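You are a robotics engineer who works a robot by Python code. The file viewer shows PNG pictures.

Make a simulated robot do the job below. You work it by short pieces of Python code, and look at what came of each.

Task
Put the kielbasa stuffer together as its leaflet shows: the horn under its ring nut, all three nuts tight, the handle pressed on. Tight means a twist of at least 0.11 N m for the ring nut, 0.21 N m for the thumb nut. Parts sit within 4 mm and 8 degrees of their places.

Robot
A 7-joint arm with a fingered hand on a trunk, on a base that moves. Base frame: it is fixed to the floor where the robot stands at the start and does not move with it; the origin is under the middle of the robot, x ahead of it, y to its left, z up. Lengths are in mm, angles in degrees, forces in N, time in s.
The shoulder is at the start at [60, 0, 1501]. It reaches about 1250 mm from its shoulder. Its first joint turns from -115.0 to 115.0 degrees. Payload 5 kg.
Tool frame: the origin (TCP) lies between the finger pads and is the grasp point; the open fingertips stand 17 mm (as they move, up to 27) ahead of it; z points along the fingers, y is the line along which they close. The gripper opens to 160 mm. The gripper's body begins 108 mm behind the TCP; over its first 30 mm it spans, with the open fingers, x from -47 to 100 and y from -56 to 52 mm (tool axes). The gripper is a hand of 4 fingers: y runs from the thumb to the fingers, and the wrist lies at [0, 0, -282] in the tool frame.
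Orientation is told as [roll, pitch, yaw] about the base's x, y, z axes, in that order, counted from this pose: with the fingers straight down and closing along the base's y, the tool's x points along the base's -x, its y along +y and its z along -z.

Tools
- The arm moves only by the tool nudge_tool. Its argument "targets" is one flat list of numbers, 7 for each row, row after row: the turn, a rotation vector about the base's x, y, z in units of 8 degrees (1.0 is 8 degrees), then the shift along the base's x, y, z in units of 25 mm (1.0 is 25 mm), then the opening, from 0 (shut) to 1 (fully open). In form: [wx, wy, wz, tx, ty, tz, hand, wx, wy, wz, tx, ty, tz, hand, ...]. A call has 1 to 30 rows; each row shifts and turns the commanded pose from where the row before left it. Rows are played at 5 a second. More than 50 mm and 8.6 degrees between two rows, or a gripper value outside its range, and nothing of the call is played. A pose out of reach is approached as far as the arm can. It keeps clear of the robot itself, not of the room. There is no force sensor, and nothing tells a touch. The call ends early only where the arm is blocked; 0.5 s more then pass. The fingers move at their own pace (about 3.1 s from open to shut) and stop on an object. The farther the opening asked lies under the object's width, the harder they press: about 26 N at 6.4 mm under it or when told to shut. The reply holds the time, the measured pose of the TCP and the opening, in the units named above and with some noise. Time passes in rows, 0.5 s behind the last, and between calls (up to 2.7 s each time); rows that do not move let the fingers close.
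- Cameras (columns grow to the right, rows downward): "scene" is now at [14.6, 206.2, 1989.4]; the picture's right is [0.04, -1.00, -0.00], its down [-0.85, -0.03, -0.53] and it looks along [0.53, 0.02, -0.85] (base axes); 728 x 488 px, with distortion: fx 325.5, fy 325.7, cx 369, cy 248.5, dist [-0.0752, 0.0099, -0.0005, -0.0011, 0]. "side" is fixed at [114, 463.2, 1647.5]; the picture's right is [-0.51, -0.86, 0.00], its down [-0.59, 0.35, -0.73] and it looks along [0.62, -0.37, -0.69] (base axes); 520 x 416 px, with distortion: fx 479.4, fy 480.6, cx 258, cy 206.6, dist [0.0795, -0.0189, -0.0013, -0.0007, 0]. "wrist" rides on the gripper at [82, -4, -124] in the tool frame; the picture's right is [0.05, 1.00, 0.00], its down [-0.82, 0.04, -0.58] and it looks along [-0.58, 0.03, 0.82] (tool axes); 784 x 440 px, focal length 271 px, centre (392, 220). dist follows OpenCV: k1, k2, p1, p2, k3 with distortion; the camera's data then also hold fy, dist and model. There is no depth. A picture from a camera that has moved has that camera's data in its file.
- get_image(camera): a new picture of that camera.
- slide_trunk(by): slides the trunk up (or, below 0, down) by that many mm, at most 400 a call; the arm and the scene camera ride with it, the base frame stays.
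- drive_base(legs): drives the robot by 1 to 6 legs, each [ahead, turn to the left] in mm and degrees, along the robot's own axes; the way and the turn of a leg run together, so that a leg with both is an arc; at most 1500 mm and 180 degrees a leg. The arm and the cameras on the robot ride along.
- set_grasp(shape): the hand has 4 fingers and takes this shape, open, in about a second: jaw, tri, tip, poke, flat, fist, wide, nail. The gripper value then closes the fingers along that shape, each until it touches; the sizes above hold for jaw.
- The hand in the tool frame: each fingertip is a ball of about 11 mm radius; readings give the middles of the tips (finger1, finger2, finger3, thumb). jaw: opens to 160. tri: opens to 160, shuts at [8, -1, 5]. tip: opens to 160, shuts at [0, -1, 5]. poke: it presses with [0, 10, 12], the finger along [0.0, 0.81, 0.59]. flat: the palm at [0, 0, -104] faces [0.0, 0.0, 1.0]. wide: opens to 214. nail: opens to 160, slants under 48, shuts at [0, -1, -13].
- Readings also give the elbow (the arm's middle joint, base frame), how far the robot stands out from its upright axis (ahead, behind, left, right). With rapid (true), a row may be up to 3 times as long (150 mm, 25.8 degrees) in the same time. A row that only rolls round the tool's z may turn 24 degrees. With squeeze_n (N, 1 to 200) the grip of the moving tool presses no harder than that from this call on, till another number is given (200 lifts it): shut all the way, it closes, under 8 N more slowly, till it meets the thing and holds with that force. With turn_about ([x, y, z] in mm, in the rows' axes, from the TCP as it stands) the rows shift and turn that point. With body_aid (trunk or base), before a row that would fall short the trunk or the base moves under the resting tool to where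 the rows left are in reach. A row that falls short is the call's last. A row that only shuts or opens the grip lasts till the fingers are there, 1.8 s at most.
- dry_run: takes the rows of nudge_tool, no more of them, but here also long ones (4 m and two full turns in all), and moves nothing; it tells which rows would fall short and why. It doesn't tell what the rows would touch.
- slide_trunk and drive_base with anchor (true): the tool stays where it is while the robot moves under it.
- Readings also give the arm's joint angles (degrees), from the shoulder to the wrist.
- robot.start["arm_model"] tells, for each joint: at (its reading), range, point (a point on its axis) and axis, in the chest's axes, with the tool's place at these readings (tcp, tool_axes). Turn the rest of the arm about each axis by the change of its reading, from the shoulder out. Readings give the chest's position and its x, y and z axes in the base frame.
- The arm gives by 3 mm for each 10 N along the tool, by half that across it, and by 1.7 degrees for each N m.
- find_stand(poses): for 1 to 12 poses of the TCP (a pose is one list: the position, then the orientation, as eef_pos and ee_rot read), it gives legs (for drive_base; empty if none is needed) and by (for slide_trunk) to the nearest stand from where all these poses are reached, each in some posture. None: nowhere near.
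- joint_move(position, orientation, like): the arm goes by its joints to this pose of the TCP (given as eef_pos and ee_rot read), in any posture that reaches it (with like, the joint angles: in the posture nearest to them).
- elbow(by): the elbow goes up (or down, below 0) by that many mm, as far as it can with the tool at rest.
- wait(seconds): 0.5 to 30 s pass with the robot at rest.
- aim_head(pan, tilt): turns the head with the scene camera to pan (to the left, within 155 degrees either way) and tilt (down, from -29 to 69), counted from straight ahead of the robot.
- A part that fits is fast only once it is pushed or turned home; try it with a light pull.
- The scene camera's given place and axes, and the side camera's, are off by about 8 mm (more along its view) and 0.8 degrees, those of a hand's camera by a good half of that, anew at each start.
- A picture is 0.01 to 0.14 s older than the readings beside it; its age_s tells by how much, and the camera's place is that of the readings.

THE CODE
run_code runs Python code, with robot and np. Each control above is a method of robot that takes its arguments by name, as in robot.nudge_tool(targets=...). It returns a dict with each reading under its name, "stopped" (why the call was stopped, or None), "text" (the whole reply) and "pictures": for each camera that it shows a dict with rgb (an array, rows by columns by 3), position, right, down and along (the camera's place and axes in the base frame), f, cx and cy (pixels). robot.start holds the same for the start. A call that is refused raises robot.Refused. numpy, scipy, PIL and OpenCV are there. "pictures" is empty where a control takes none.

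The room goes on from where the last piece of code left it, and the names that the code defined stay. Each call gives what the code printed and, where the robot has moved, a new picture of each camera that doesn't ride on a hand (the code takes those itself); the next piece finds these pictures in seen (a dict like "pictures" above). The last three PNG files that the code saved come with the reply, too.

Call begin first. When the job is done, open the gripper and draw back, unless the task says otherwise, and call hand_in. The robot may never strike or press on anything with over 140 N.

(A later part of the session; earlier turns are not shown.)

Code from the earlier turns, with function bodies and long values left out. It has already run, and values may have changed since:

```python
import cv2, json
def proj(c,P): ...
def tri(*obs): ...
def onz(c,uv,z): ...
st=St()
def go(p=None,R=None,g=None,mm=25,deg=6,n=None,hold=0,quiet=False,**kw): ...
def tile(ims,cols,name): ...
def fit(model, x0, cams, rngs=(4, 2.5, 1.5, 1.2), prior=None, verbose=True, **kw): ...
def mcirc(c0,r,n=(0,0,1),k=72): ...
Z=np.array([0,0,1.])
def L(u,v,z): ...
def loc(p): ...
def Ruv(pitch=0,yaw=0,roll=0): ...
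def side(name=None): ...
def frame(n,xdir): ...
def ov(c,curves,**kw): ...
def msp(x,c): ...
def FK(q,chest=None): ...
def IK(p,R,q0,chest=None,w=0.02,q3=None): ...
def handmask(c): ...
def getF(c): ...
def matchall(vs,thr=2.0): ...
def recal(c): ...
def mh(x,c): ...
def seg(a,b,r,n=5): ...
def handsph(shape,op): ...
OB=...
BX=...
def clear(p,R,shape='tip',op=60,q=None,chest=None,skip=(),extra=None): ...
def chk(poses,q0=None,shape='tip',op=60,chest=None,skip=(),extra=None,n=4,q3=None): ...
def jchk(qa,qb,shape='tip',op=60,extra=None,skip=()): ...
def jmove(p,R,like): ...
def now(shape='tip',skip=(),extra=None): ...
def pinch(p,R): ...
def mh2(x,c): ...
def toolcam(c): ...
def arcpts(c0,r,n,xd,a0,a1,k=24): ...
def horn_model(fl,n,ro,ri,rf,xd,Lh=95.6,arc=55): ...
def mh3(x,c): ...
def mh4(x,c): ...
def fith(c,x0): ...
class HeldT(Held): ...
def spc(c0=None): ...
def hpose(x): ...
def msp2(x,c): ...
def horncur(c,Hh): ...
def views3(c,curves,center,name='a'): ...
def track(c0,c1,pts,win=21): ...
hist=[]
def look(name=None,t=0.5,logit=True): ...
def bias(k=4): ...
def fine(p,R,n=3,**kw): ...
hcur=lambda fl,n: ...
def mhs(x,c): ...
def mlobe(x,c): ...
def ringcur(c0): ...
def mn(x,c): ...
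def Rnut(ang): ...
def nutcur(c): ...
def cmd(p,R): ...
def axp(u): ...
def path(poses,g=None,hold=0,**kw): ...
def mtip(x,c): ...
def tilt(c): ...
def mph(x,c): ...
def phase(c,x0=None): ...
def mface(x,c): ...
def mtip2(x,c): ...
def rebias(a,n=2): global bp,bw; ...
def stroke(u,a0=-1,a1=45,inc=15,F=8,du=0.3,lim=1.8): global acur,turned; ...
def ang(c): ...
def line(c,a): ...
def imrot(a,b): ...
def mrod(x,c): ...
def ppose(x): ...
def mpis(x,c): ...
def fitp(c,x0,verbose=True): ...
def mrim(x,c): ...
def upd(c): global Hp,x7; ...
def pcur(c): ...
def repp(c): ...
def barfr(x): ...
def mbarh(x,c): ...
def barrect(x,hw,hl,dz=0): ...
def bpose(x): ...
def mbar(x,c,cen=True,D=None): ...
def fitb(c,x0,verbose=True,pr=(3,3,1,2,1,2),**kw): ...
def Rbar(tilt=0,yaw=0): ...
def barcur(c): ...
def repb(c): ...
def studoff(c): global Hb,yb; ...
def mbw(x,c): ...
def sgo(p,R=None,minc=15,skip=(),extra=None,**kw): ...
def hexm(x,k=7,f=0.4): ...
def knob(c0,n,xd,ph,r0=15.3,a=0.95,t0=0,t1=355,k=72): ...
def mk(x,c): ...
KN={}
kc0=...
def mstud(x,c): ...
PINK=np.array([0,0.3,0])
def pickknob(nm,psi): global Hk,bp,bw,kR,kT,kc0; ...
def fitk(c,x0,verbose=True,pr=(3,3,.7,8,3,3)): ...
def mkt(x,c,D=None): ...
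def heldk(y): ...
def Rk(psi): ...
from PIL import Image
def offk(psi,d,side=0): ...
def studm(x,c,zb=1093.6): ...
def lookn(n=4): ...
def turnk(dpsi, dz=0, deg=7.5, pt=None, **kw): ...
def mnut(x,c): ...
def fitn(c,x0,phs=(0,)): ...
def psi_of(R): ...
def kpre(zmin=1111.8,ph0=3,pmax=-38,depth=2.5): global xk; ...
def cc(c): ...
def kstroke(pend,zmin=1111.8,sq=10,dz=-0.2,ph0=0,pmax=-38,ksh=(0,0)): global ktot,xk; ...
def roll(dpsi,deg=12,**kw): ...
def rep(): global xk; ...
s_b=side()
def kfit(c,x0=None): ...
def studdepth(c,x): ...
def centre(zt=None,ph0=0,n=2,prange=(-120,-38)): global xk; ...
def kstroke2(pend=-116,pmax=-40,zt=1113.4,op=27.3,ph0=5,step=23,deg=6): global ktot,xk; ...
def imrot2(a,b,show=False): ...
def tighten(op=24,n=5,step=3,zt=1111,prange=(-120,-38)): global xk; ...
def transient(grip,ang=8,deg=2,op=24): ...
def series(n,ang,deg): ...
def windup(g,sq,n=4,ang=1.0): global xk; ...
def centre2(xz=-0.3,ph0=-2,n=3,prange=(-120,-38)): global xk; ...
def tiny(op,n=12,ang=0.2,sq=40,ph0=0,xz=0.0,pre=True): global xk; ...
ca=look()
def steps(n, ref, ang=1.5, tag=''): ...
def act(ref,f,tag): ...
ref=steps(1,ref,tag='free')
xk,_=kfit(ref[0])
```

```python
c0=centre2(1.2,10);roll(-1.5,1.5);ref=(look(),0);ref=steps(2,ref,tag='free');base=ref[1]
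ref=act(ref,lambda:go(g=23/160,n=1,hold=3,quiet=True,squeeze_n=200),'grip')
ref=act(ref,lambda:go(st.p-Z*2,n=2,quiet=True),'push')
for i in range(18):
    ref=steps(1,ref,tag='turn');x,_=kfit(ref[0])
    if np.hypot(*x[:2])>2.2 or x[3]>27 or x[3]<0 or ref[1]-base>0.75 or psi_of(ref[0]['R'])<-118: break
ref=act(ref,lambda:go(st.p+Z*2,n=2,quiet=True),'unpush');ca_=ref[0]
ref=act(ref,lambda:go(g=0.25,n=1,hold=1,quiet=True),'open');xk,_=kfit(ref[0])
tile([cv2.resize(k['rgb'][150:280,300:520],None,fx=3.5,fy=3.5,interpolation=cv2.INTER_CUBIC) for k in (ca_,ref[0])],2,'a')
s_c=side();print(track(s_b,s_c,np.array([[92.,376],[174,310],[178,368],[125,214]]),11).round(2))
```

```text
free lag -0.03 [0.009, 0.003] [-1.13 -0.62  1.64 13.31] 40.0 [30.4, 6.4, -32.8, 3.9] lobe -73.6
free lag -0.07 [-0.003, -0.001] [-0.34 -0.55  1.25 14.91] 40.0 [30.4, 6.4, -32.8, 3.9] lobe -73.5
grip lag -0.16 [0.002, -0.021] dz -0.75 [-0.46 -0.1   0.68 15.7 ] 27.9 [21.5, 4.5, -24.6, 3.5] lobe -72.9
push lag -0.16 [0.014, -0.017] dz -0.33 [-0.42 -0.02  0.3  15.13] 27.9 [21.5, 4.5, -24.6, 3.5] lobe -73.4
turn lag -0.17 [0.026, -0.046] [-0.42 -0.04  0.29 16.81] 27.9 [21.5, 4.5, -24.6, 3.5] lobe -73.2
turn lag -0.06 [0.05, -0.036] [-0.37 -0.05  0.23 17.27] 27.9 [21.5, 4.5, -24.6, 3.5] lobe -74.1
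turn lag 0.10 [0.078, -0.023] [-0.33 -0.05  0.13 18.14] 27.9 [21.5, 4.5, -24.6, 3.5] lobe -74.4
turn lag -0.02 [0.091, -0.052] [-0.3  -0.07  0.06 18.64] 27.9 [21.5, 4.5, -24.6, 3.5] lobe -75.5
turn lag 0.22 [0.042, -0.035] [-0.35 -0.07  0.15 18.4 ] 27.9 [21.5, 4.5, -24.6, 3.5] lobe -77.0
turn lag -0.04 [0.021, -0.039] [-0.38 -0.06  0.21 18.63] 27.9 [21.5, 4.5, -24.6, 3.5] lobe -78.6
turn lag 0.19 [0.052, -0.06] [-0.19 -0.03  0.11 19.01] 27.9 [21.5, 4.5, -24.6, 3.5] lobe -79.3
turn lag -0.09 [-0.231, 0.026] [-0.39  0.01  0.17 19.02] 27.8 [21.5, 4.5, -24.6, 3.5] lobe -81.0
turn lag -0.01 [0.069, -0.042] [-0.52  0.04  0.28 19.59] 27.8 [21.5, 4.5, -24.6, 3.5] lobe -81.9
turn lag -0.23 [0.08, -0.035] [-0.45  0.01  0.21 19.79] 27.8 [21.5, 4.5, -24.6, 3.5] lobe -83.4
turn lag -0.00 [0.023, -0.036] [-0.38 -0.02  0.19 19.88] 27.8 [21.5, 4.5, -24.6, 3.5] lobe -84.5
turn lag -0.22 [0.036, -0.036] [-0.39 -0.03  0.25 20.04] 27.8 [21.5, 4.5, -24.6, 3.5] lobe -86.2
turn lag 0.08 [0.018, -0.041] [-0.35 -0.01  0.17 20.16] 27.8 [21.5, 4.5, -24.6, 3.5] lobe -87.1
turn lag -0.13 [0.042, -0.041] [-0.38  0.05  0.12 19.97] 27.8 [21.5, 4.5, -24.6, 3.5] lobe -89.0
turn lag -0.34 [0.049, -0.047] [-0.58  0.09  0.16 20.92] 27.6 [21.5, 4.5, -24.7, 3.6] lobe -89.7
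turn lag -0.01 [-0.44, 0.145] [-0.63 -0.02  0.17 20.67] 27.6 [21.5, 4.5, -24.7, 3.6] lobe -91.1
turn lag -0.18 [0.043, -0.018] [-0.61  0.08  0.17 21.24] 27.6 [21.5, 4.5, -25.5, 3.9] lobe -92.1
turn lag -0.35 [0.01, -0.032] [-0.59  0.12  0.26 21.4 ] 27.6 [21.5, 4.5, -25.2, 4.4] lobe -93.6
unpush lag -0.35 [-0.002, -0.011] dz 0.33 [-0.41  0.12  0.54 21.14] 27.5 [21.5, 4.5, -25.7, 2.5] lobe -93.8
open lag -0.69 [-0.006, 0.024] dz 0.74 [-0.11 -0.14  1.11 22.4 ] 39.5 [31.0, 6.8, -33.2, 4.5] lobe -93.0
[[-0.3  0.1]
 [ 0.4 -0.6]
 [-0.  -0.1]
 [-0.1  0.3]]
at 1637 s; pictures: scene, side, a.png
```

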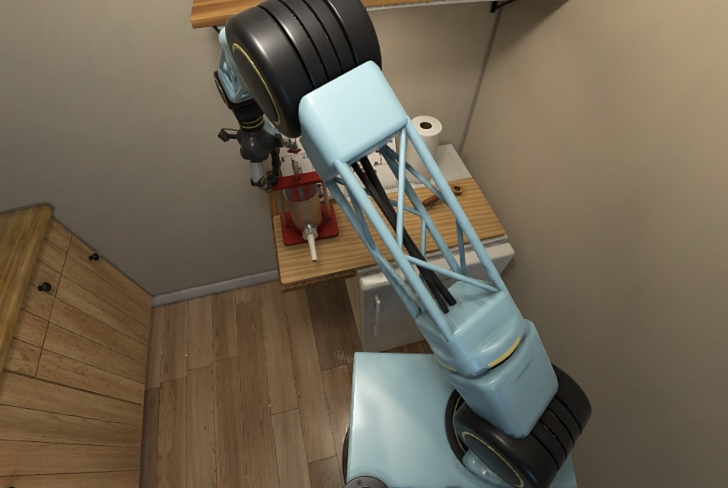

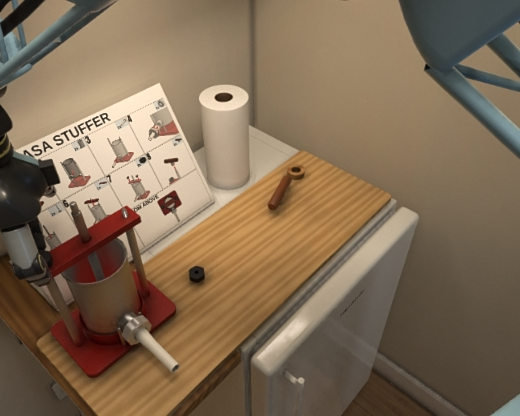

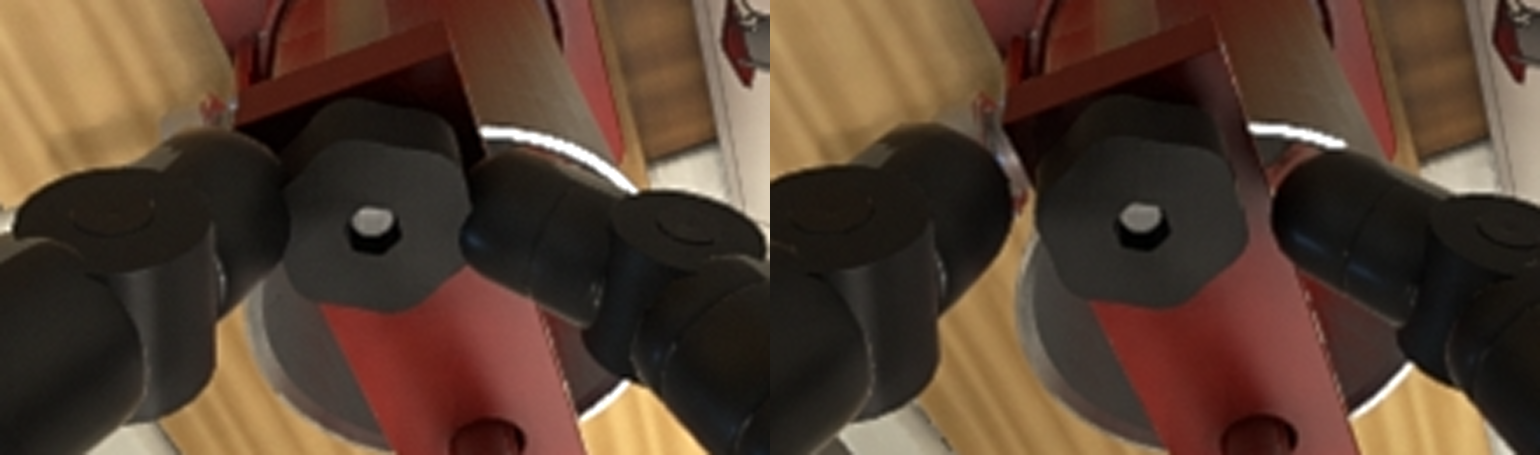

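```python
def tstroke(p0=-84,p1=-114,xz=1.0,op=23,push=2,ang=3,deg=1.0):
    global xk
    centre2(xz,0,n=1,prange=(p0+3,p0+3));roll(-3,1.5);c0=centre2(xz,0,n=2,prange=(p0,p0));x0=xk.copy();l0=psi_of(c0['R'])+xk[3]
    go(g=op/160,n=1,hold=3,quiet=True,squeeze_n=200)
    if push: go(st.p-Z*push,n=2,quiet=True)
    ph=[];x=x0
    for i in range(int(round((p0-p1)/ang))):
        roll(-ang,deg);c=look(t=0.5);xk=x;x,sc=kfit(c);ph.append((x[3]-x0[3]+15)%60-15)
        if np.hypot(*x[:2])>2.2 or sc>0.33 or (len(ph)>2 and ph[-1]-ph[-3]>4.8): break
    if push: go(st.p+Z*push,n=2,quiet=True)
    ca=look();go(g=0.25,n=1,hold=1,quiet=True);cb=look();xk,_=kfit(cb);rr=imrot2(ca,cb)
    adv=(l0-(psi_of(cb['R'])+xk[3])+10)%60-10
    with np.printoptions(precision=1):print('start',x0,'slip',np.array(ph),'end',x,ca['open'],'advance %.1f'%adv,'spring-back',rr[0],rr[1],'dep %.1f'%studdepth(cb,xk))
    return adv,-rr[0][2]
for k in range(3):
    adv,sb=tstroke()
    if sb>0.55 or adv<3: break
s_c=side();print(track(s_b,s_c,np.array([[92.,376],[174,310],[178,368],[125,214]]),11).round(2))
```

```text
start [-0.   0.3  0.8 -9.9] slip [ 2.1  2.7  3.3  4.2  4.2  4.6  5.2  7.9 11.2] end [-1.6 -0.2 -0.1  1.3] 26.5 advance 15.6 spring-back [-0.087, 0.242, -0.38] [1.04, -1.32, 0.66] dep 3.4
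start [  0.2  -0.    0.8 -24.8] slip [ 2.6  4.9  7.4  8.3 10.8 13.5] end [ -0.3   0.6  -0.2 -11.3] 25.2 advance 4.4 spring-back [0.006, 0.054, -0.471] [0.96, -0.24, -0.03] dep 3.6
start [-0.1 -0.1  1.4 30.8] slip [2.4 5.4 8.2] end [ -0.5   0.2   0.5 -21. ] 26.0 advance 0.4 spring-back [-0.02, 0.064, -0.294] [0.28, 0.06, 0.81] dep 3.2
[[-0.3  0.1]
 [ 0.1 -0.2]
 [-0.2  0. ]
 [-0.1  0.4]]
at 1697 s; pictures: scene, side
```

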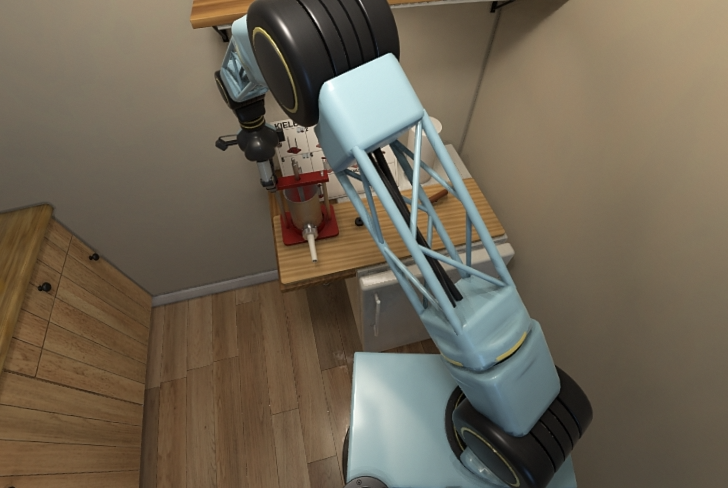

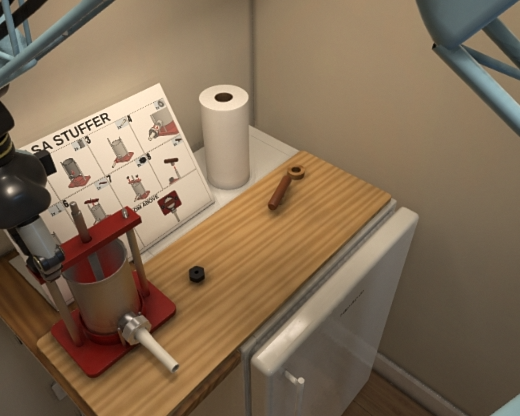

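```python
adv,sb=tstroke(p0=-92,p1=-116,xz=1.8,op=19,push=1.5,ang=3,deg=1.0)
s_c=side();print(track(s_b,s_c,np.array([[92.,376],[174,310],[178,368],[125,214]]),11).round(2))
```

```text
start [  0.7  -0.4   1.5 -20.9] slip [1.8 3.1 3.4 3.7 4.  4.7 4.9 4.9] end [  0.5  -0.1   0.5 -16. ] 26.8 advance 17.4 spring-back [0.037, -0.056, -0.67] [2.03, 0.74, 1.63] dep 3.7
[[-0.3  0.1]
 [ 0.4 -0.5]
 [-0.  -0.1]
 [-0.   0.6]]
at 1721 s; pictures: scene, side
```

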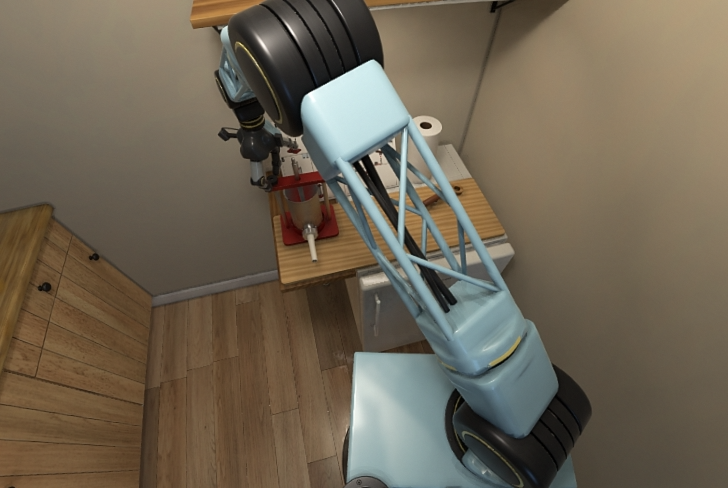

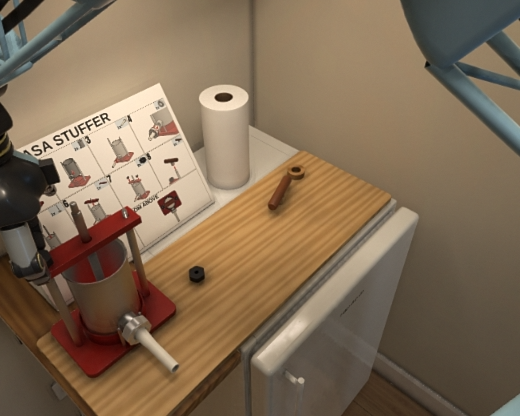

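```python
go(st.p+Z*24,mm=8,quiet=True);c=lookn(2);bp,bw=c['bp'],c['bw'];print(bp,bw,loc(c['tcp']),psi_of(c['R']))
OB['postR']=((3,-74,868),(3,-74,1109),7);OB['rod']=((3,-2,900),(3,-2,1173),7);OB['cyl']=((3,-2,868),(3,-2,1054),52);BX['bar']=((-17,-90,1081),(23,87,1094.3))
poses=[(c['tcp'],c['R']),(L(-130,90,1140),Ruv(0,-116)),(L(-190,0,1140),Ruv(0,-135)),(L(-170,-175,1140),Ruv(0,-159.2)),(L(-60,-180,1000),Ruv(0,-159.2)),(L(-33,-173.6,930),Ruv(0,-159.2)),(L(-33,-173.6,885),Ruv(0,-159.2))]
chk(poses,op=46,n=8);print(st.last['chest position'],PINK)
```

```text
[1.1 0.6 5.8] [ 0.5 -0.6  0.4] [   5.8   68.6 1138. ] -115.87864815013074
[-130.   90. 1140.] [-53.  33. -10.  99.   8.  48.  48.] e 0.0 [(-13, 'rod'), (30, 'postL'), (49, 'bar')]
[-190.    0. 1140.] [-54.  25. -16. 114.  10.  42.  60.] e 0.0 [(17, 'rod'), (29, 'postL'), (50, 'bar')]
[-170. -175. 1140.] [-43.  24. -24. 118.  15.  41.  62.] e 0.0 [(77, 'bar'), (78, 'postR'), (87, 'rod')]
[ -60. -180. 1000.] [-35.  44. -18. 103.  21.  36.  57.] e 0.0 [(43, 'bar'), (48, 'postR'), (73, 'cyl')]
[ -33.  -173.6  930. ] [-33.  52. -16.  97.  23.  34.  57.] e 0.0 [(20, 'bar'), (33, 'postR'), (45, 'board')]
[ -33.  -173.6  885. ] [-32.  56. -14.  96.  24.  31.  56.] e 0.0 [(0, 'board'), (10, 'fridge'), (27, 'plate')]
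[0.6, 0.3, 1302.2] [0.  0.3 0. ]
at 1723 s; pictures: scene, side
```

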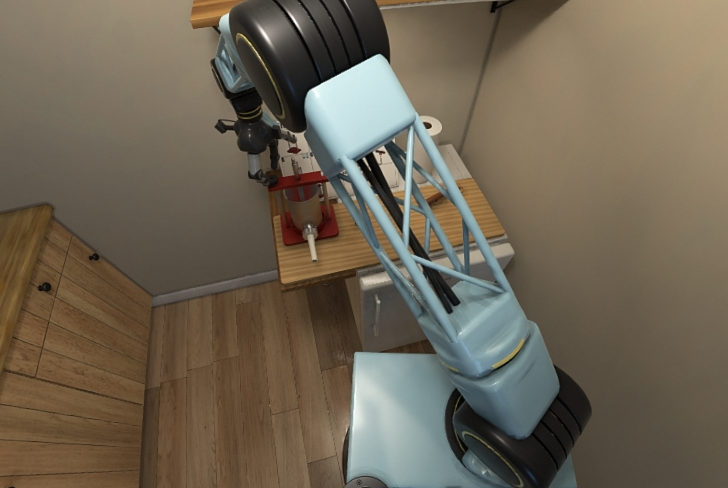

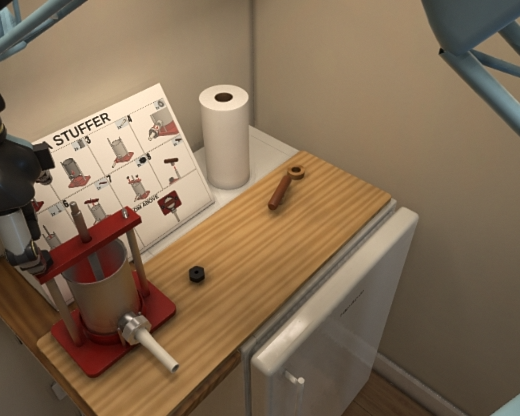

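```python
poses=[(c['tcp'],c['R']),(L(2,72,1139),Ruv(0,-60)),(L(-190,90,1140),Ruv(0,-60)),(L(-190,-175,1140),Ruv(0,-100)),(L(-150,-185,1100),Ruv(0,-159.2)),(L(-60,-180,1000),Ruv(0,-159.2))]
chk(poses,op=46,n=10)
for p,R in poses[1:]: sgo(*cmd(p,R),minc=8,mm=25)
c=lookn(2);bp,bw=c['bp'],c['bw'];print(bp,bw)
x=KN['A'];kc0=L(*x[:3]);print(x)
Image.fromarray(np.array(ov(c,[mk([x[0],x[1],x[2],x[3],15.78,0.72,4.0],c)[0]],center=kc0,half=60,scale=6))).save('a.png')
Image.fromarray(c['rgb']).save('w.png')
```

```text
[   2.   72. 1139.] [-38.  44.   3.  79.  -2.  58.  -6.] e 0.0 [(8, 'shelf'), (15, 'postL'), (29, 'bar')]
[-190.   90. 1140.] [-45.  28.   3. 108.  -2.  44.   3.] e 0.0 [(8, 'shelf'), (14, 'postL'), (29, 'bar')]
[-190. -175. 1140.] [-31.  21.  -9. 121.   5.  39.  12.] e 0.0 [(48, 'rod'), (64, 'bar'), (68, 'postL')]
[-150. -185. 1100.] [-40.  29. -22. 116.  17.  38.  59.] e 0.0 [(97, 'bar'), (105, 'postR'), (150, 'cyl')]
[ -60. -180. 1000.] [-35.  44. -18. 103.  21.  36.  57.] e 0.0 [(43, 'bar'), (48, 'postR'), (73, 'cyl')]
Traceback (most recent call last):
  File "code136", line 3, in <module>
    for p,R in poses[1:]: sgo(*cmd(p,R),minc=8,mm=25)
                          ~~~^^^^^^^^^^^^^^^^^^^^^^^^
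  File "code88", line 8, in sgo
    if cl[0]<minc: raise Blocked('precheck %s'%(cl,))
                   ^^^^^^^^^^^^^^^^^^^^^^^^^^^^^^^^^^
Blocked: precheck (6, 'postL')
at 1723 s; pictures: none, as the robot has not moved
```

```python
def resync(n=3):
    global bp,bw
    c=lookn(n);st.p=c['tcp'].copy();st.R=c['R'].copy();bp=np.zeros(3);bw=np.zeros(3);hist.append(dict(c,bp=bp,bw=bw));return c
c=resync()
for p,R in poses[1:]: sgo(p,R,minc=6,mm=25)
c=resync()
x=KN['A'];kc0=L(*x[:3]);print(x)
Image.fromarray(np.array(ov(c,[mk([x[0],x[1],x[2],x[3],15.78,0.72,4.0],c)[0]],center=kc0,half=60,scale=6))).save('a.png')
Image.fromarray(c['rgb']).save('w.png')
```

```text
[   0.9   73.2 1139.2] [-39.0, 43.8, 1.5, 78.7, -1.8, 57.5, -5.5] elbow [-378.4  -88.  1632. ] [(9, 'shelf'), (12, 'postL'), (28, 'bar')]
[-192.2   91.7 1139.5] [-46.3, 28.1, 2.6, 107.7, -2.6, 44.3, 4.1] elbow [-487.9  -95.4 1721.2] [(76, 'postL'), (78, 'bar'), (127, 'rod')]
[-191.2 -174.3 1139.9] [-31.5, 20.8, -9.8, 120.7, 5.5, 38.9, 11.3] elbow [-516.8 -188.7 1751.5] [(97, 'bar'), (105, 'postR'), (150, 'cyl')]
[-150.6 -184.2 1098.9] [-39.5, 29.2, -21.8, 115.7, 17.2, 38.6, 59.0] elbow [-465.7 -141.4 1717.4] [(132, 'bar'), (132, 'postR'), (145, 'shelf')]
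[ -62.3 -180.   999.9] [-35.7, 44.7, -19.0, 102.5, 22.3, 36.9, 56.1] elbow [-364.4 -123.8 1627. ] [(43, 'bar'), (48, 'postR'), (75, 'cyl')]
[ -33.1 -173.6  883.6   20.8   15.8    0.7    3.9]
at 1743 s; pictures: scene, side, a.png, w.png
```

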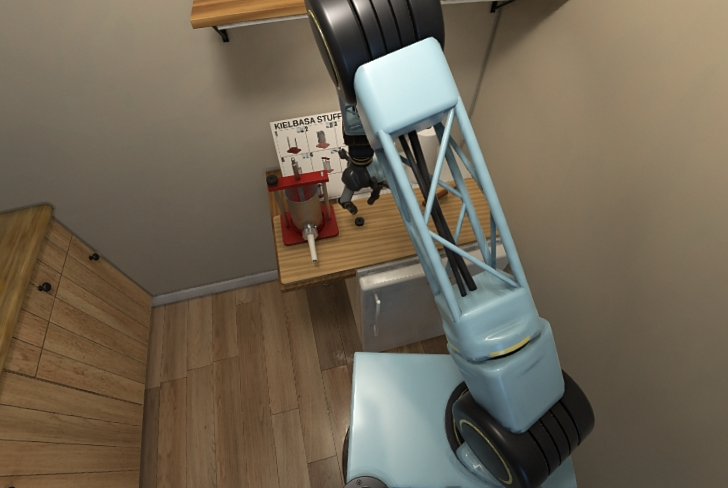

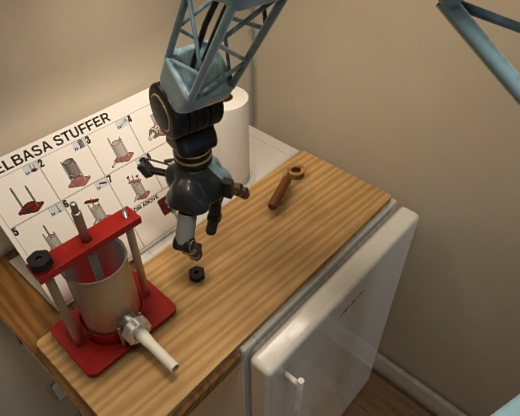

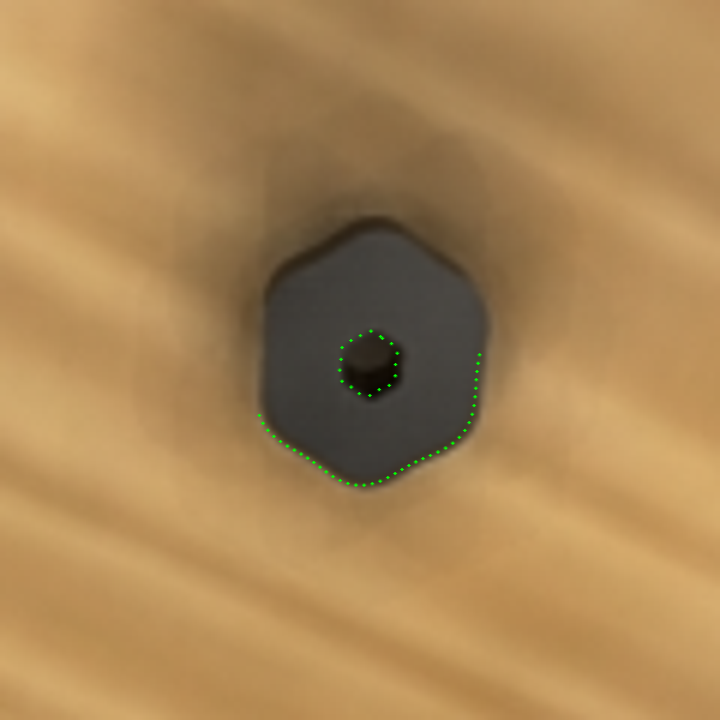

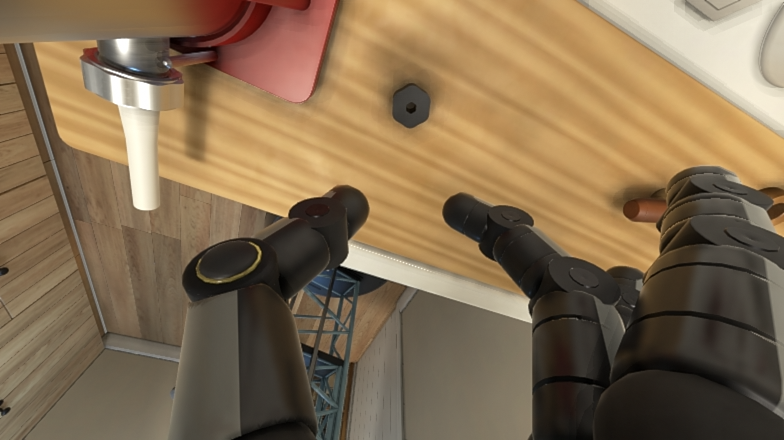

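```python
c1,c2,c3=pickknob('A',-159.2)
print(kT)
c=lookn(2);xk=np.r_[kT,0];xk,sc=kfit(c);print(xk,sc,c['open'])
y3=fitk(c,np.zeros(6),pr=(3,3,.7,8,2,2));print(kT+y3[:3],y3[3:],kR[:,2])
tile([np.array(ov(toolcam(k),[],crop=(310,150,500,280),scale=3)) for k in (c1,c2)]+[np.array(ov(toolcam(c),[mnut(xk,0)[0]],crop=(310,150,500,280),scale=3))],3,'a')
```

```text
[ -33.4 -173.5  929. ] [-33.8, 52.7, -16.8, 96.7, 23.9, 34.5, 55.8] elbow [-319.2 -121.2 1569.7] [(19, 'bar'), (32, 'postR'), (44, 'board')]
fine [ -32.7  -172.71  905.11] err [-0.52 -0.62 -0.11] [-0.09  0.17  0.3 ] bias [0.3  0.14 1.61] [-0.1   0.07 -0.03]
fit [ -33.5  -173.64   21.95] n 58 med 0.12
off -0.9121987387034166 -0.6562417093239573
[ -34.5 -174.   888.1] [-0.5 -0.4 -1.9]
[ -34.5 -174.6  884.8] [-0.3 -1.  -0.3]
30.2 [[  0.1  22.8   5.4]
 [  0.2 -26.6   3.6]]
29.5
[ 1.2 -0.6  1.2]
[ 0.5 -0.3  2.5  2.7] 0.13067236511712846 29.5
fit [-0.7   0.44  1.17  0.57 -0.34  1.66] n 84 med 0.06
[ 0.5 -0.1  2.4] [ 0.6 -0.3  1.7] [ 0. -0. -1.]
at 1758 s; pictures: scene, side, a.png
```

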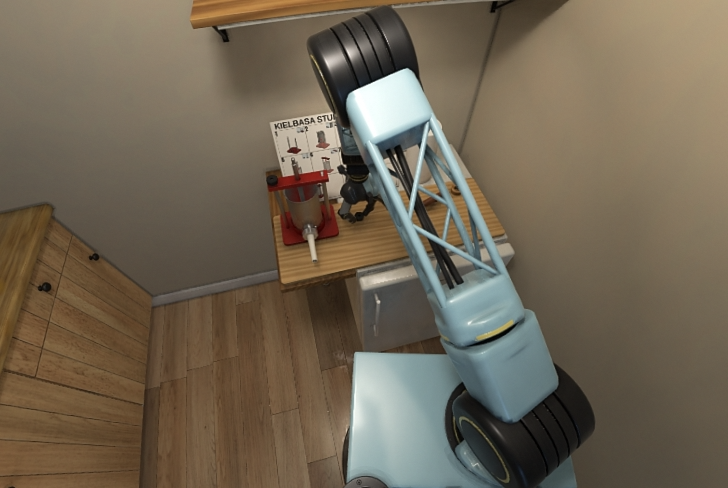

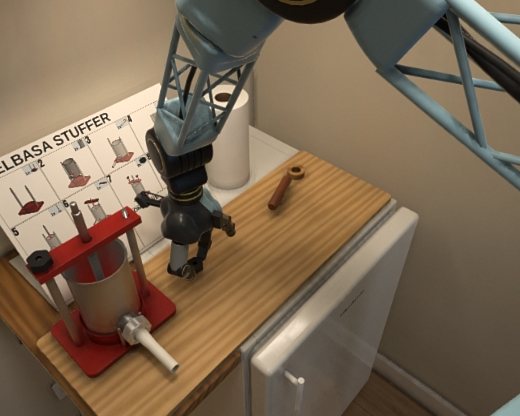

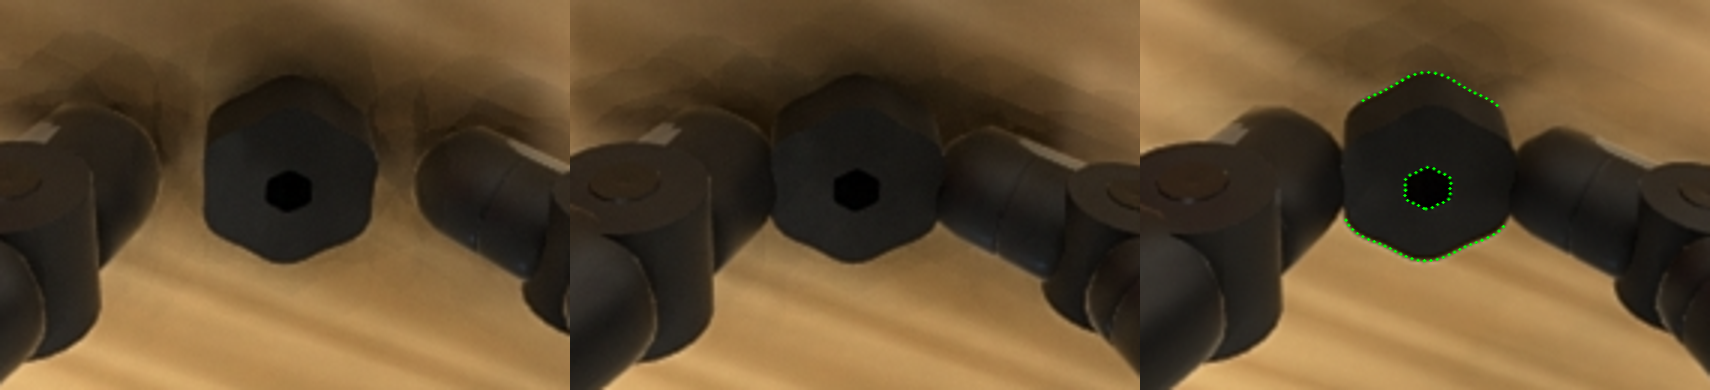

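```python
def heldn(x,h=18.0): return HeldT(np.array([x[0],x[1],x[2]+h]),frame([0,0,-1.],[-1,0,0]))
Hk=heldn(xk);sR0=np.array([2.5,-74.0]);c=resync(2)
ps_=[]
for psi,d in[(-140,-28),(-62,-28)]:
    uv=sR0+offk(psi,d);ps_.append(Hk.tool(L(uv[0],uv[1],1116),Rk(psi)))
poses=[(st.p,st.R),(L(-60,-185,1000),Ruv(0,-159)),(L(-60,-175,1137),Ruv(0,-150))]+ps_
chk(poses,op=32,n=10,skip=('postR',))
for p,R in poses[1:3]: sgo(p,R,minc=8,mm=20)
vs=[];resync(2)
for p,R in ps_:
    sgo(p,R,minc=6,skip=('postR',),mm=12);c=lookn(5);vs.append(c);print(loc(c['tcp']),c['bp'],c['bw'],c['open'])
ims=[]
for c in vs: ims.append(ov(c,[],center=L(*sR0,1105),half=30,scale=8))
for c in vs: ims.append(ov(c,[studm([*sR0,1109.3,4,3],c)[0]],center=L(*sR0,1105),half=30,scale=8))
tile([np.array(i) for i in ims],2,'a');tile([c['rgb'] for c in vs],2,'b')
```

```text
[ -60. -185. 1000.] [-35.  44. -19. 103.  22.  36.  55.] e 0.0 [(21, 'bar'), (29, 'board'), (39, 'fridge')]
[ -60. -175. 1137.] [-37.  34. -21. 101.  15.  48.  53.] e 0.0 [(47, 'bar'), (78, 'cyl'), (115, 'board')]
[ -19.2  -92.5 1136.5] [-40.  38. -18.  92.  14.  52.  51.] e 0.0 [(22, 'shelf'), (32, 'bar'), (53, 'rod')]
[  16.1  -99.  1136.5] [-26.  40.   1.  86.  -1.  54. -17.] e 0.0 [(6, 'shelf'), (29, 'bar'), (61, 'rod')]
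[ -61.7 -184.6  999.9] [-34.5, 44.3, -18.1, 102.9, 22.0, 36.3, 55.5] elbow [-364.1 -133.1 1626.9] [(48, 'bar'), (53, 'postR'), (79, 'cyl')]
[ -60.9 -175.  1138.2] [-37.0, 33.4, -20.3, 101.0, 14.8, 48.2, 53.2] elbow [-429.2 -145.3 1694.8] [(51, 'shelf'), (82, 'bar'), (94, 'postR')]
[ -18.7  -93.9 1136.4] [-39.6, 38.2, -16.7, 91.6, 13.1, 52.4, 51.3] elbow [-407.6 -115.6 1667.6] [(21, 'shelf'), (32, 'bar'), (54, 'rod')]
[ -19.5  -93.1 1136.9] [-0.1 -0.6  0.4] [-0.   0.2  0. ] 29.5
[  15.8 -100.3 1135.2] [-25.7, 40.4, 1.8, 85.6, -1.3, 54.0, -17.3] elbow [-373.  -179.5 1654.4] [(7, 'shelf'), (27, 'bar'), (60, 'rod')]
[  15.6 -101.  1135.7] [ 0.  -2.  -0.7] [0.  0.2 0.3] 29.0
at 1777 s; pictures: scene, side, a.png, b.png
```

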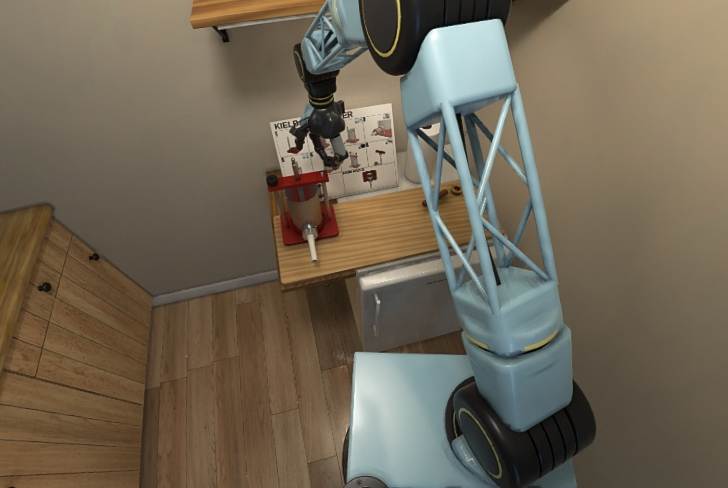

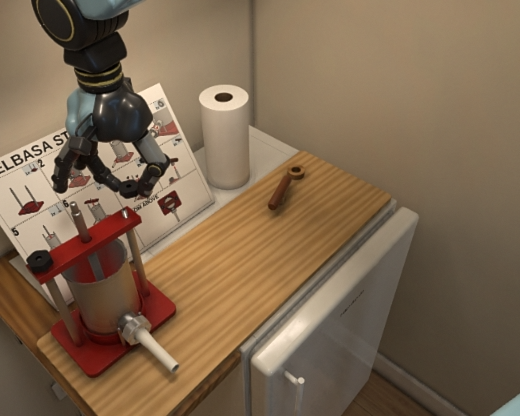

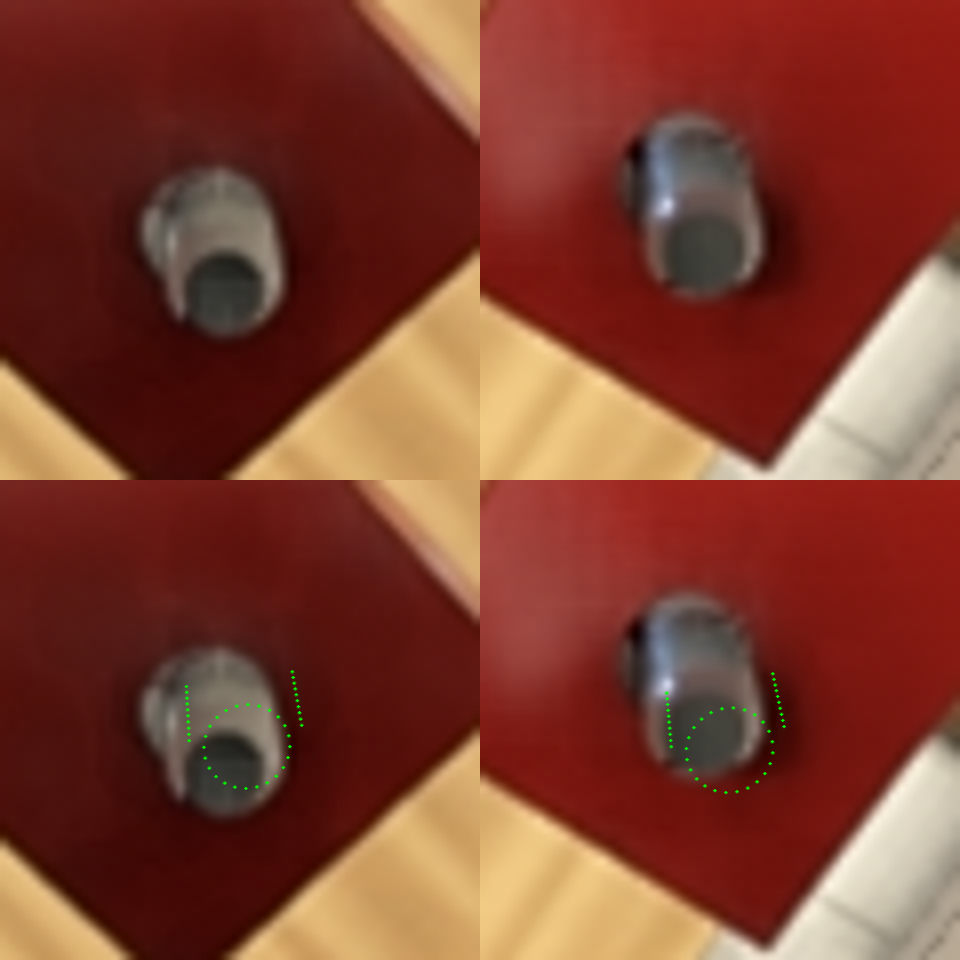

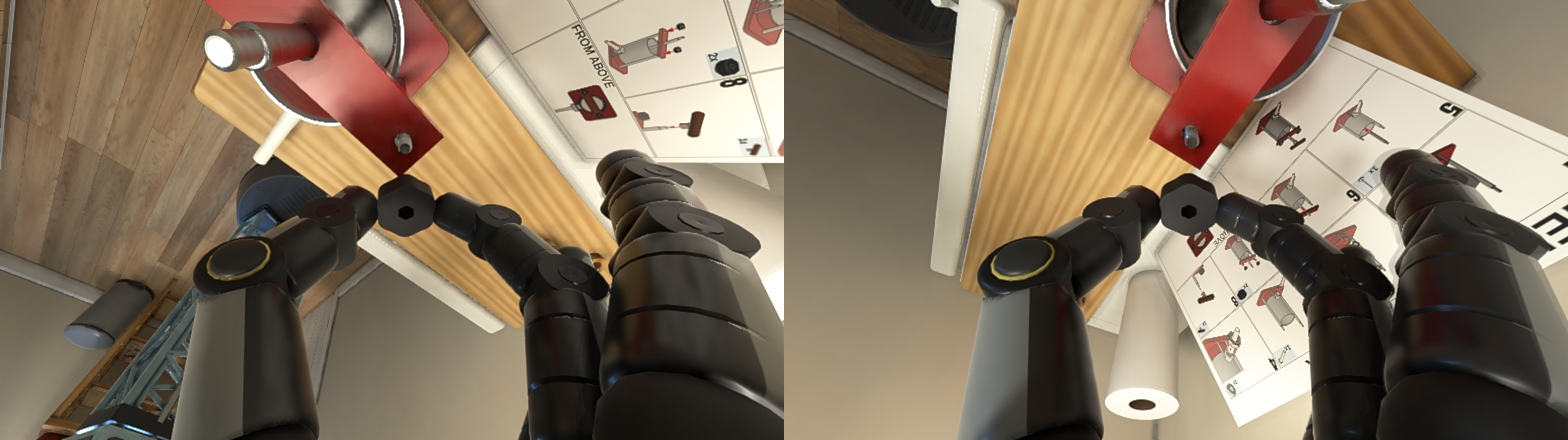

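```python
obs=[]
for c,d in zip(vs,[(-23,26),(-25,-17)]):
    uv=proj(c,L(*sR0,1109.3))[0]+np.array(d)/8;obs.append((c,uv));print(loc(onz(c,uv,1109.3)))
p,e=tri(*obs);print(loc(p),e)
sR=np.mean([loc(onz(c,uv,1109.3))[:2] for c,uv in obs],0)
for c in vs: print(fit(lambda y,c_:mcirc(L(y[0],y[1],1109.3),y[2],k=30),[*sR,2.9],[c],rngs=(1.5,1),usemask=False,minmag=2))
for c in vs: print(kfit(c))
print(fitk(vs[-1],np.zeros(6),pr=(3,3,.7,8,2,2)))
```

```text
[   0.1  -74.1 1109.3]
[   0.4  -73.9 1109.3]
[   0.2  -73.8 1110. ] [0.1, 0.1]
fit [  0.05 -74.36   3.02] n 27 med 0.13
[  0.1 -74.4   3. ]
fit [ -0.01 -74.22   3.28] n 28 med 0.24
[ -0.  -74.2   3.3]
(array([ 0.3, -0.3,  2.7,  2.8]), np.float64(0.1530016792819316))
(array([ 0.9, -0.8,  2.7,  4.2]), np.float64(0.11320501260028869))
fit [-0.26 -0.23  1.42  2.57 -0.15  0.34] n 84 med 0.06
[-0.3 -0.2  1.4  2.6 -0.2  0.3]
at 1777 s; pictures: none, as the robot has not moved
```

```python
sR=np.array([0.15,-74.15]);xk,_=kfit(vs[-1]);Hk=heldn(xk);xk0=xk.copy();bp,bw=vs[-1]['bp'],vs[-1]['bw']
p,R=Hk.tool(L(*sR,1113),Rk(-60))
sgo(*cmd(p,R),minc=5,skip=('postR',),mm=10);c=lookn(5);bp,bw=c['bp'],c['bw'];print(bp,bw)
go(*cmd(p,R),quiet=True);c=lookn(5);print(c['bp'],c['bw'],loc(c['tcp']),loc(p));bp=(bp+c['bp'])/2;bw=(bw+c['bw'])/2
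cs_=[c]
for z in[1110,1108,1106,1104,1102,1100.5,1099,1097.5]:
    go(*cmd(*Hk.tool(L(*sR,z),Rk(-60))),quiet=True,mm=2);c=lookn(3);cs_.append(c);x,sc=kfit(c);yy=fitk(c,np.r_[x[:3]-kT,x[3],0,0],verbose=False,pr=(3,3,3,8,3,3))
    with np.printoptions(precision=2):print(z,'lag',c['bp']-bp,'nut',x-xk0,'tilt',yy[4:],c['open'],'top',loc(c['tcp']+c['R']@x[:3]))
    if (c['bp']-bp)[2]>1.9 or abs(x[2]-xk0[2])>1.6 or np.abs(yy[4:]).max()>5: break
tile([cv2.resize(k['rgb'][140:320,290:520],None,fx=3,fy=3,interpolation=cv2.INTER_CUBIC) for k in (cs_[0],cs_[-1])],2,'a')
```

```text
[   1.   -74.5 1133.5] [-27.6, 39.7, 2.3, 87.4, -1.9, 53.1, -16.5] elbow [-379.5 -166.9 1657.8] [(14, 'shelf'), (22, 'bar'), (38, 'rod')]
[ 0.4 -2.3 -0.4] [0.1 0.2 0.5]
[ 0.5 -1.4 -0. ] [0.  0.  0.4] [   1.7  -73.7 1134. ] [   1.3  -74.6 1133.7]
1110 lag [0.26 1.27 0.5 ] nut [ 0.34 -0.01 -0.41 -0.24] tilt [-0.61  0.41] 29.0 top [   0.61  -72.72 1128.91]
1108 lag [0.56 0.82 1.18] nut [ 0.36 -0.01 -0.44 -0.3 ] tilt [-0.67  0.38] 29.0 top [   0.75  -73.22 1127.62]
1106 lag [0.35 0.88 0.49] nut [ 0.35 -0.06 -0.65 -0.27] tilt [ 0.85 -0.23] 29.0 top [   0.53  -73.13 1125.13]
1104 lag [1.05 1.31 0.13] nut [ 0.24 -0.12 -0.86 -0.06] tilt [ 3.14 -0.3 ] 29.1 top [   1.32  -73.05 1122.98]
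1102 lag [0.39 0.61 0.24] nut [ 0.33 -0.01 -0.58 -0.13] tilt [ 0.57 -0.15] 29.1 top [   0.54  -73.4  1120.81]
1100.5 lag [0.86 1.26 0.55] nut [ 0.3  -0.07 -0.58  0.16] tilt [ 0.77 -0.43] 29.1 top [   1.14  -72.96 1119.63]
1099 lag [ 0.34 -0.56  0.98] nut [ 0.22 -0.17 -0.66  0.32] tilt [ 2.35 -0.4 ] 29.1 top [   0.06  -74.68 1118.64]
1097.5 lag [0.98 0.02 0.84] nut [ 0.07 -0.28 -0.56  0.28] tilt [-0.82  0.1 ] 28.8 top [   0.82  -74.49 1116.9 ]
at 1801 s; pictures: scene, side, a.png
```

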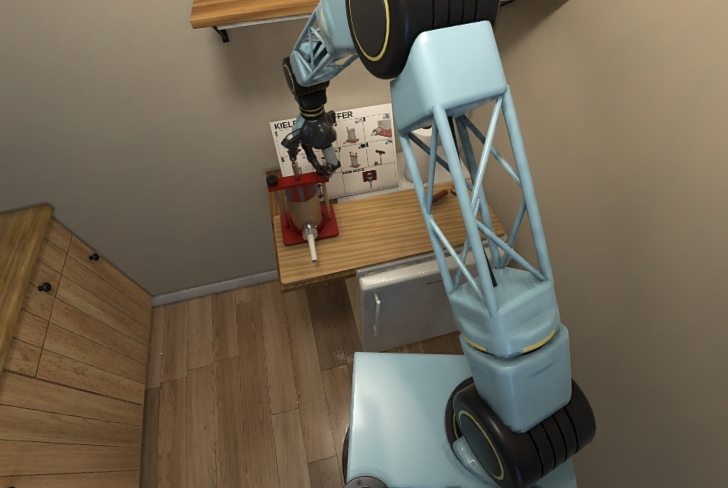

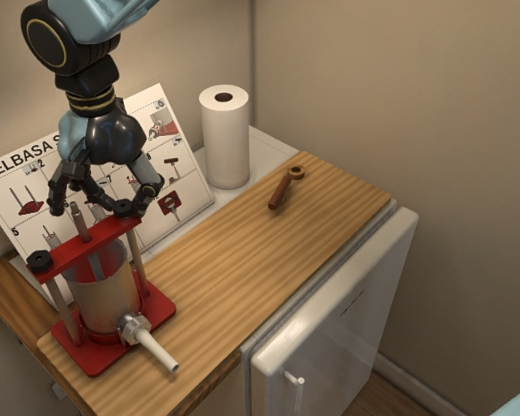

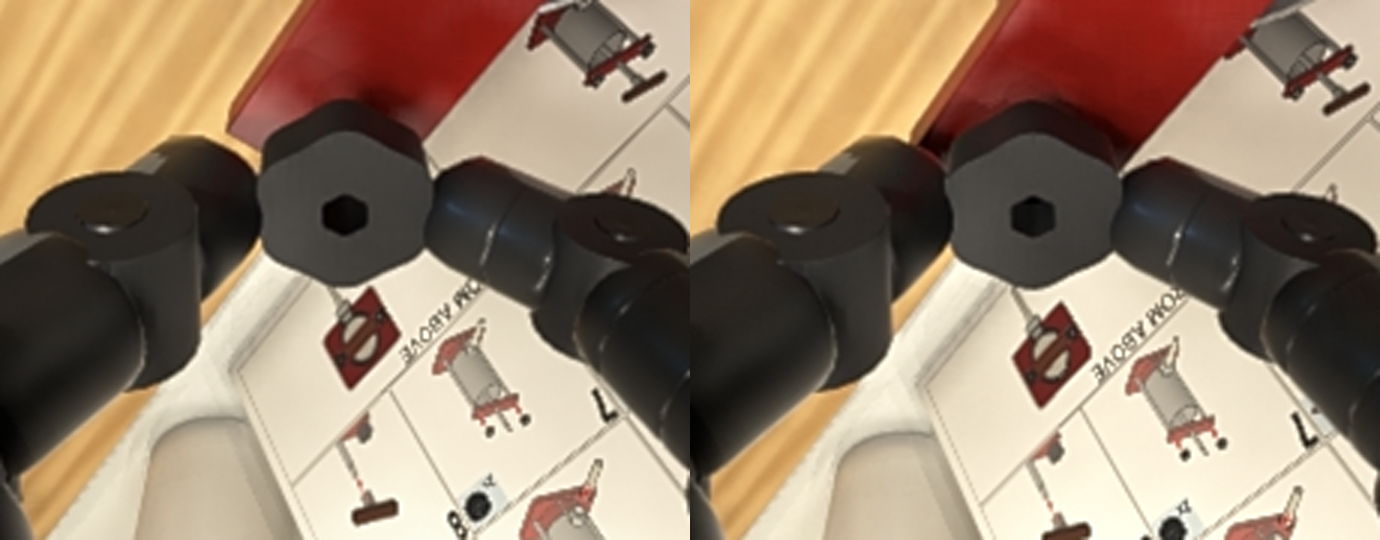

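```python
go(st.p-Z*1.5,quiet=True);c=lookn(3);xk,_=kfit(c);print('lag',c['bp']-bp,xk,loc(c['tcp']+c['R']@xk[:3]));cs2=[c]
for i in range(3):
    turnk(-70/3,-0.1,deg=4,pt=xk[:3]);c=lookn(2);cs2.append(c);xk,sc=kfit(c)
    with np.printoptions(precision=2):print(round(psi_of(c['R'])),'lag',c['bp']-bp,'nut',xk,c['open'],'top',loc(c['tcp']+c['R']@xk[:3]))
    assert np.hypot(*xk[:2])<3
go(g=0.26,n=1,hold=1,quiet=True);c=lookn(3);xk,sc=kfit(c);print(xk,sc,loc(c['tcp']+c['R']@xk[:3]),fitk(c,np.r_[xk[:3]-kT,xk[3],0,0],verbose=False,pr=(3,3,3,8,3,3))[4:]);cs2.append(c)
print([clear(L(*sR,1114),Ruv(0,ps),'tip',42,skip=('postR','shelf','bar'))[0] for ps in(-45,-50,-55,-60,-135,-140,-145,-150)])
tile([cv2.resize(k['rgb'][110:330,280:530],None,fx=2.5,fy=2.5,interpolation=cv2.INTER_CUBIC) for k in cs2[1:]],2,'a');s_d=side()
```

```text
lag [ 0.8 -0.1  2. ] [ 1.  -0.9  1.8  4.5] [   0.8  -74.5 1116.8]
-83 lag [ 0.76 -0.28  1.35] nut [ 1.25 -0.8   1.1   5.91] 29.5 top [   0.79  -74.36 1116.82]
-107 lag [ 0.42 -0.74  1.28] nut [ 1.4  -0.47  0.78  6.44] 29.8 top [   0.69  -74.64 1116.97]
-130 lag [-0.36 -0.09  2.31] nut [ 1.36 -0.4   0.76  6.71] 29.8 top [   0.16  -73.87 1117.92]
[ 0.7 -0.1 -0.2  6.6] 0.14491340791882734 [   0.3  -74.3 1117.7] [-0.7  0.1]
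[(12, 'rod'), (18, 'rod'), (23, 'rod'), (28, 'rod'), (32, 'rod'), (26, 'rod'), (21, 'rod'), (16, 'rod')]
at 1813 s; pictures: scene, side, a.png
```

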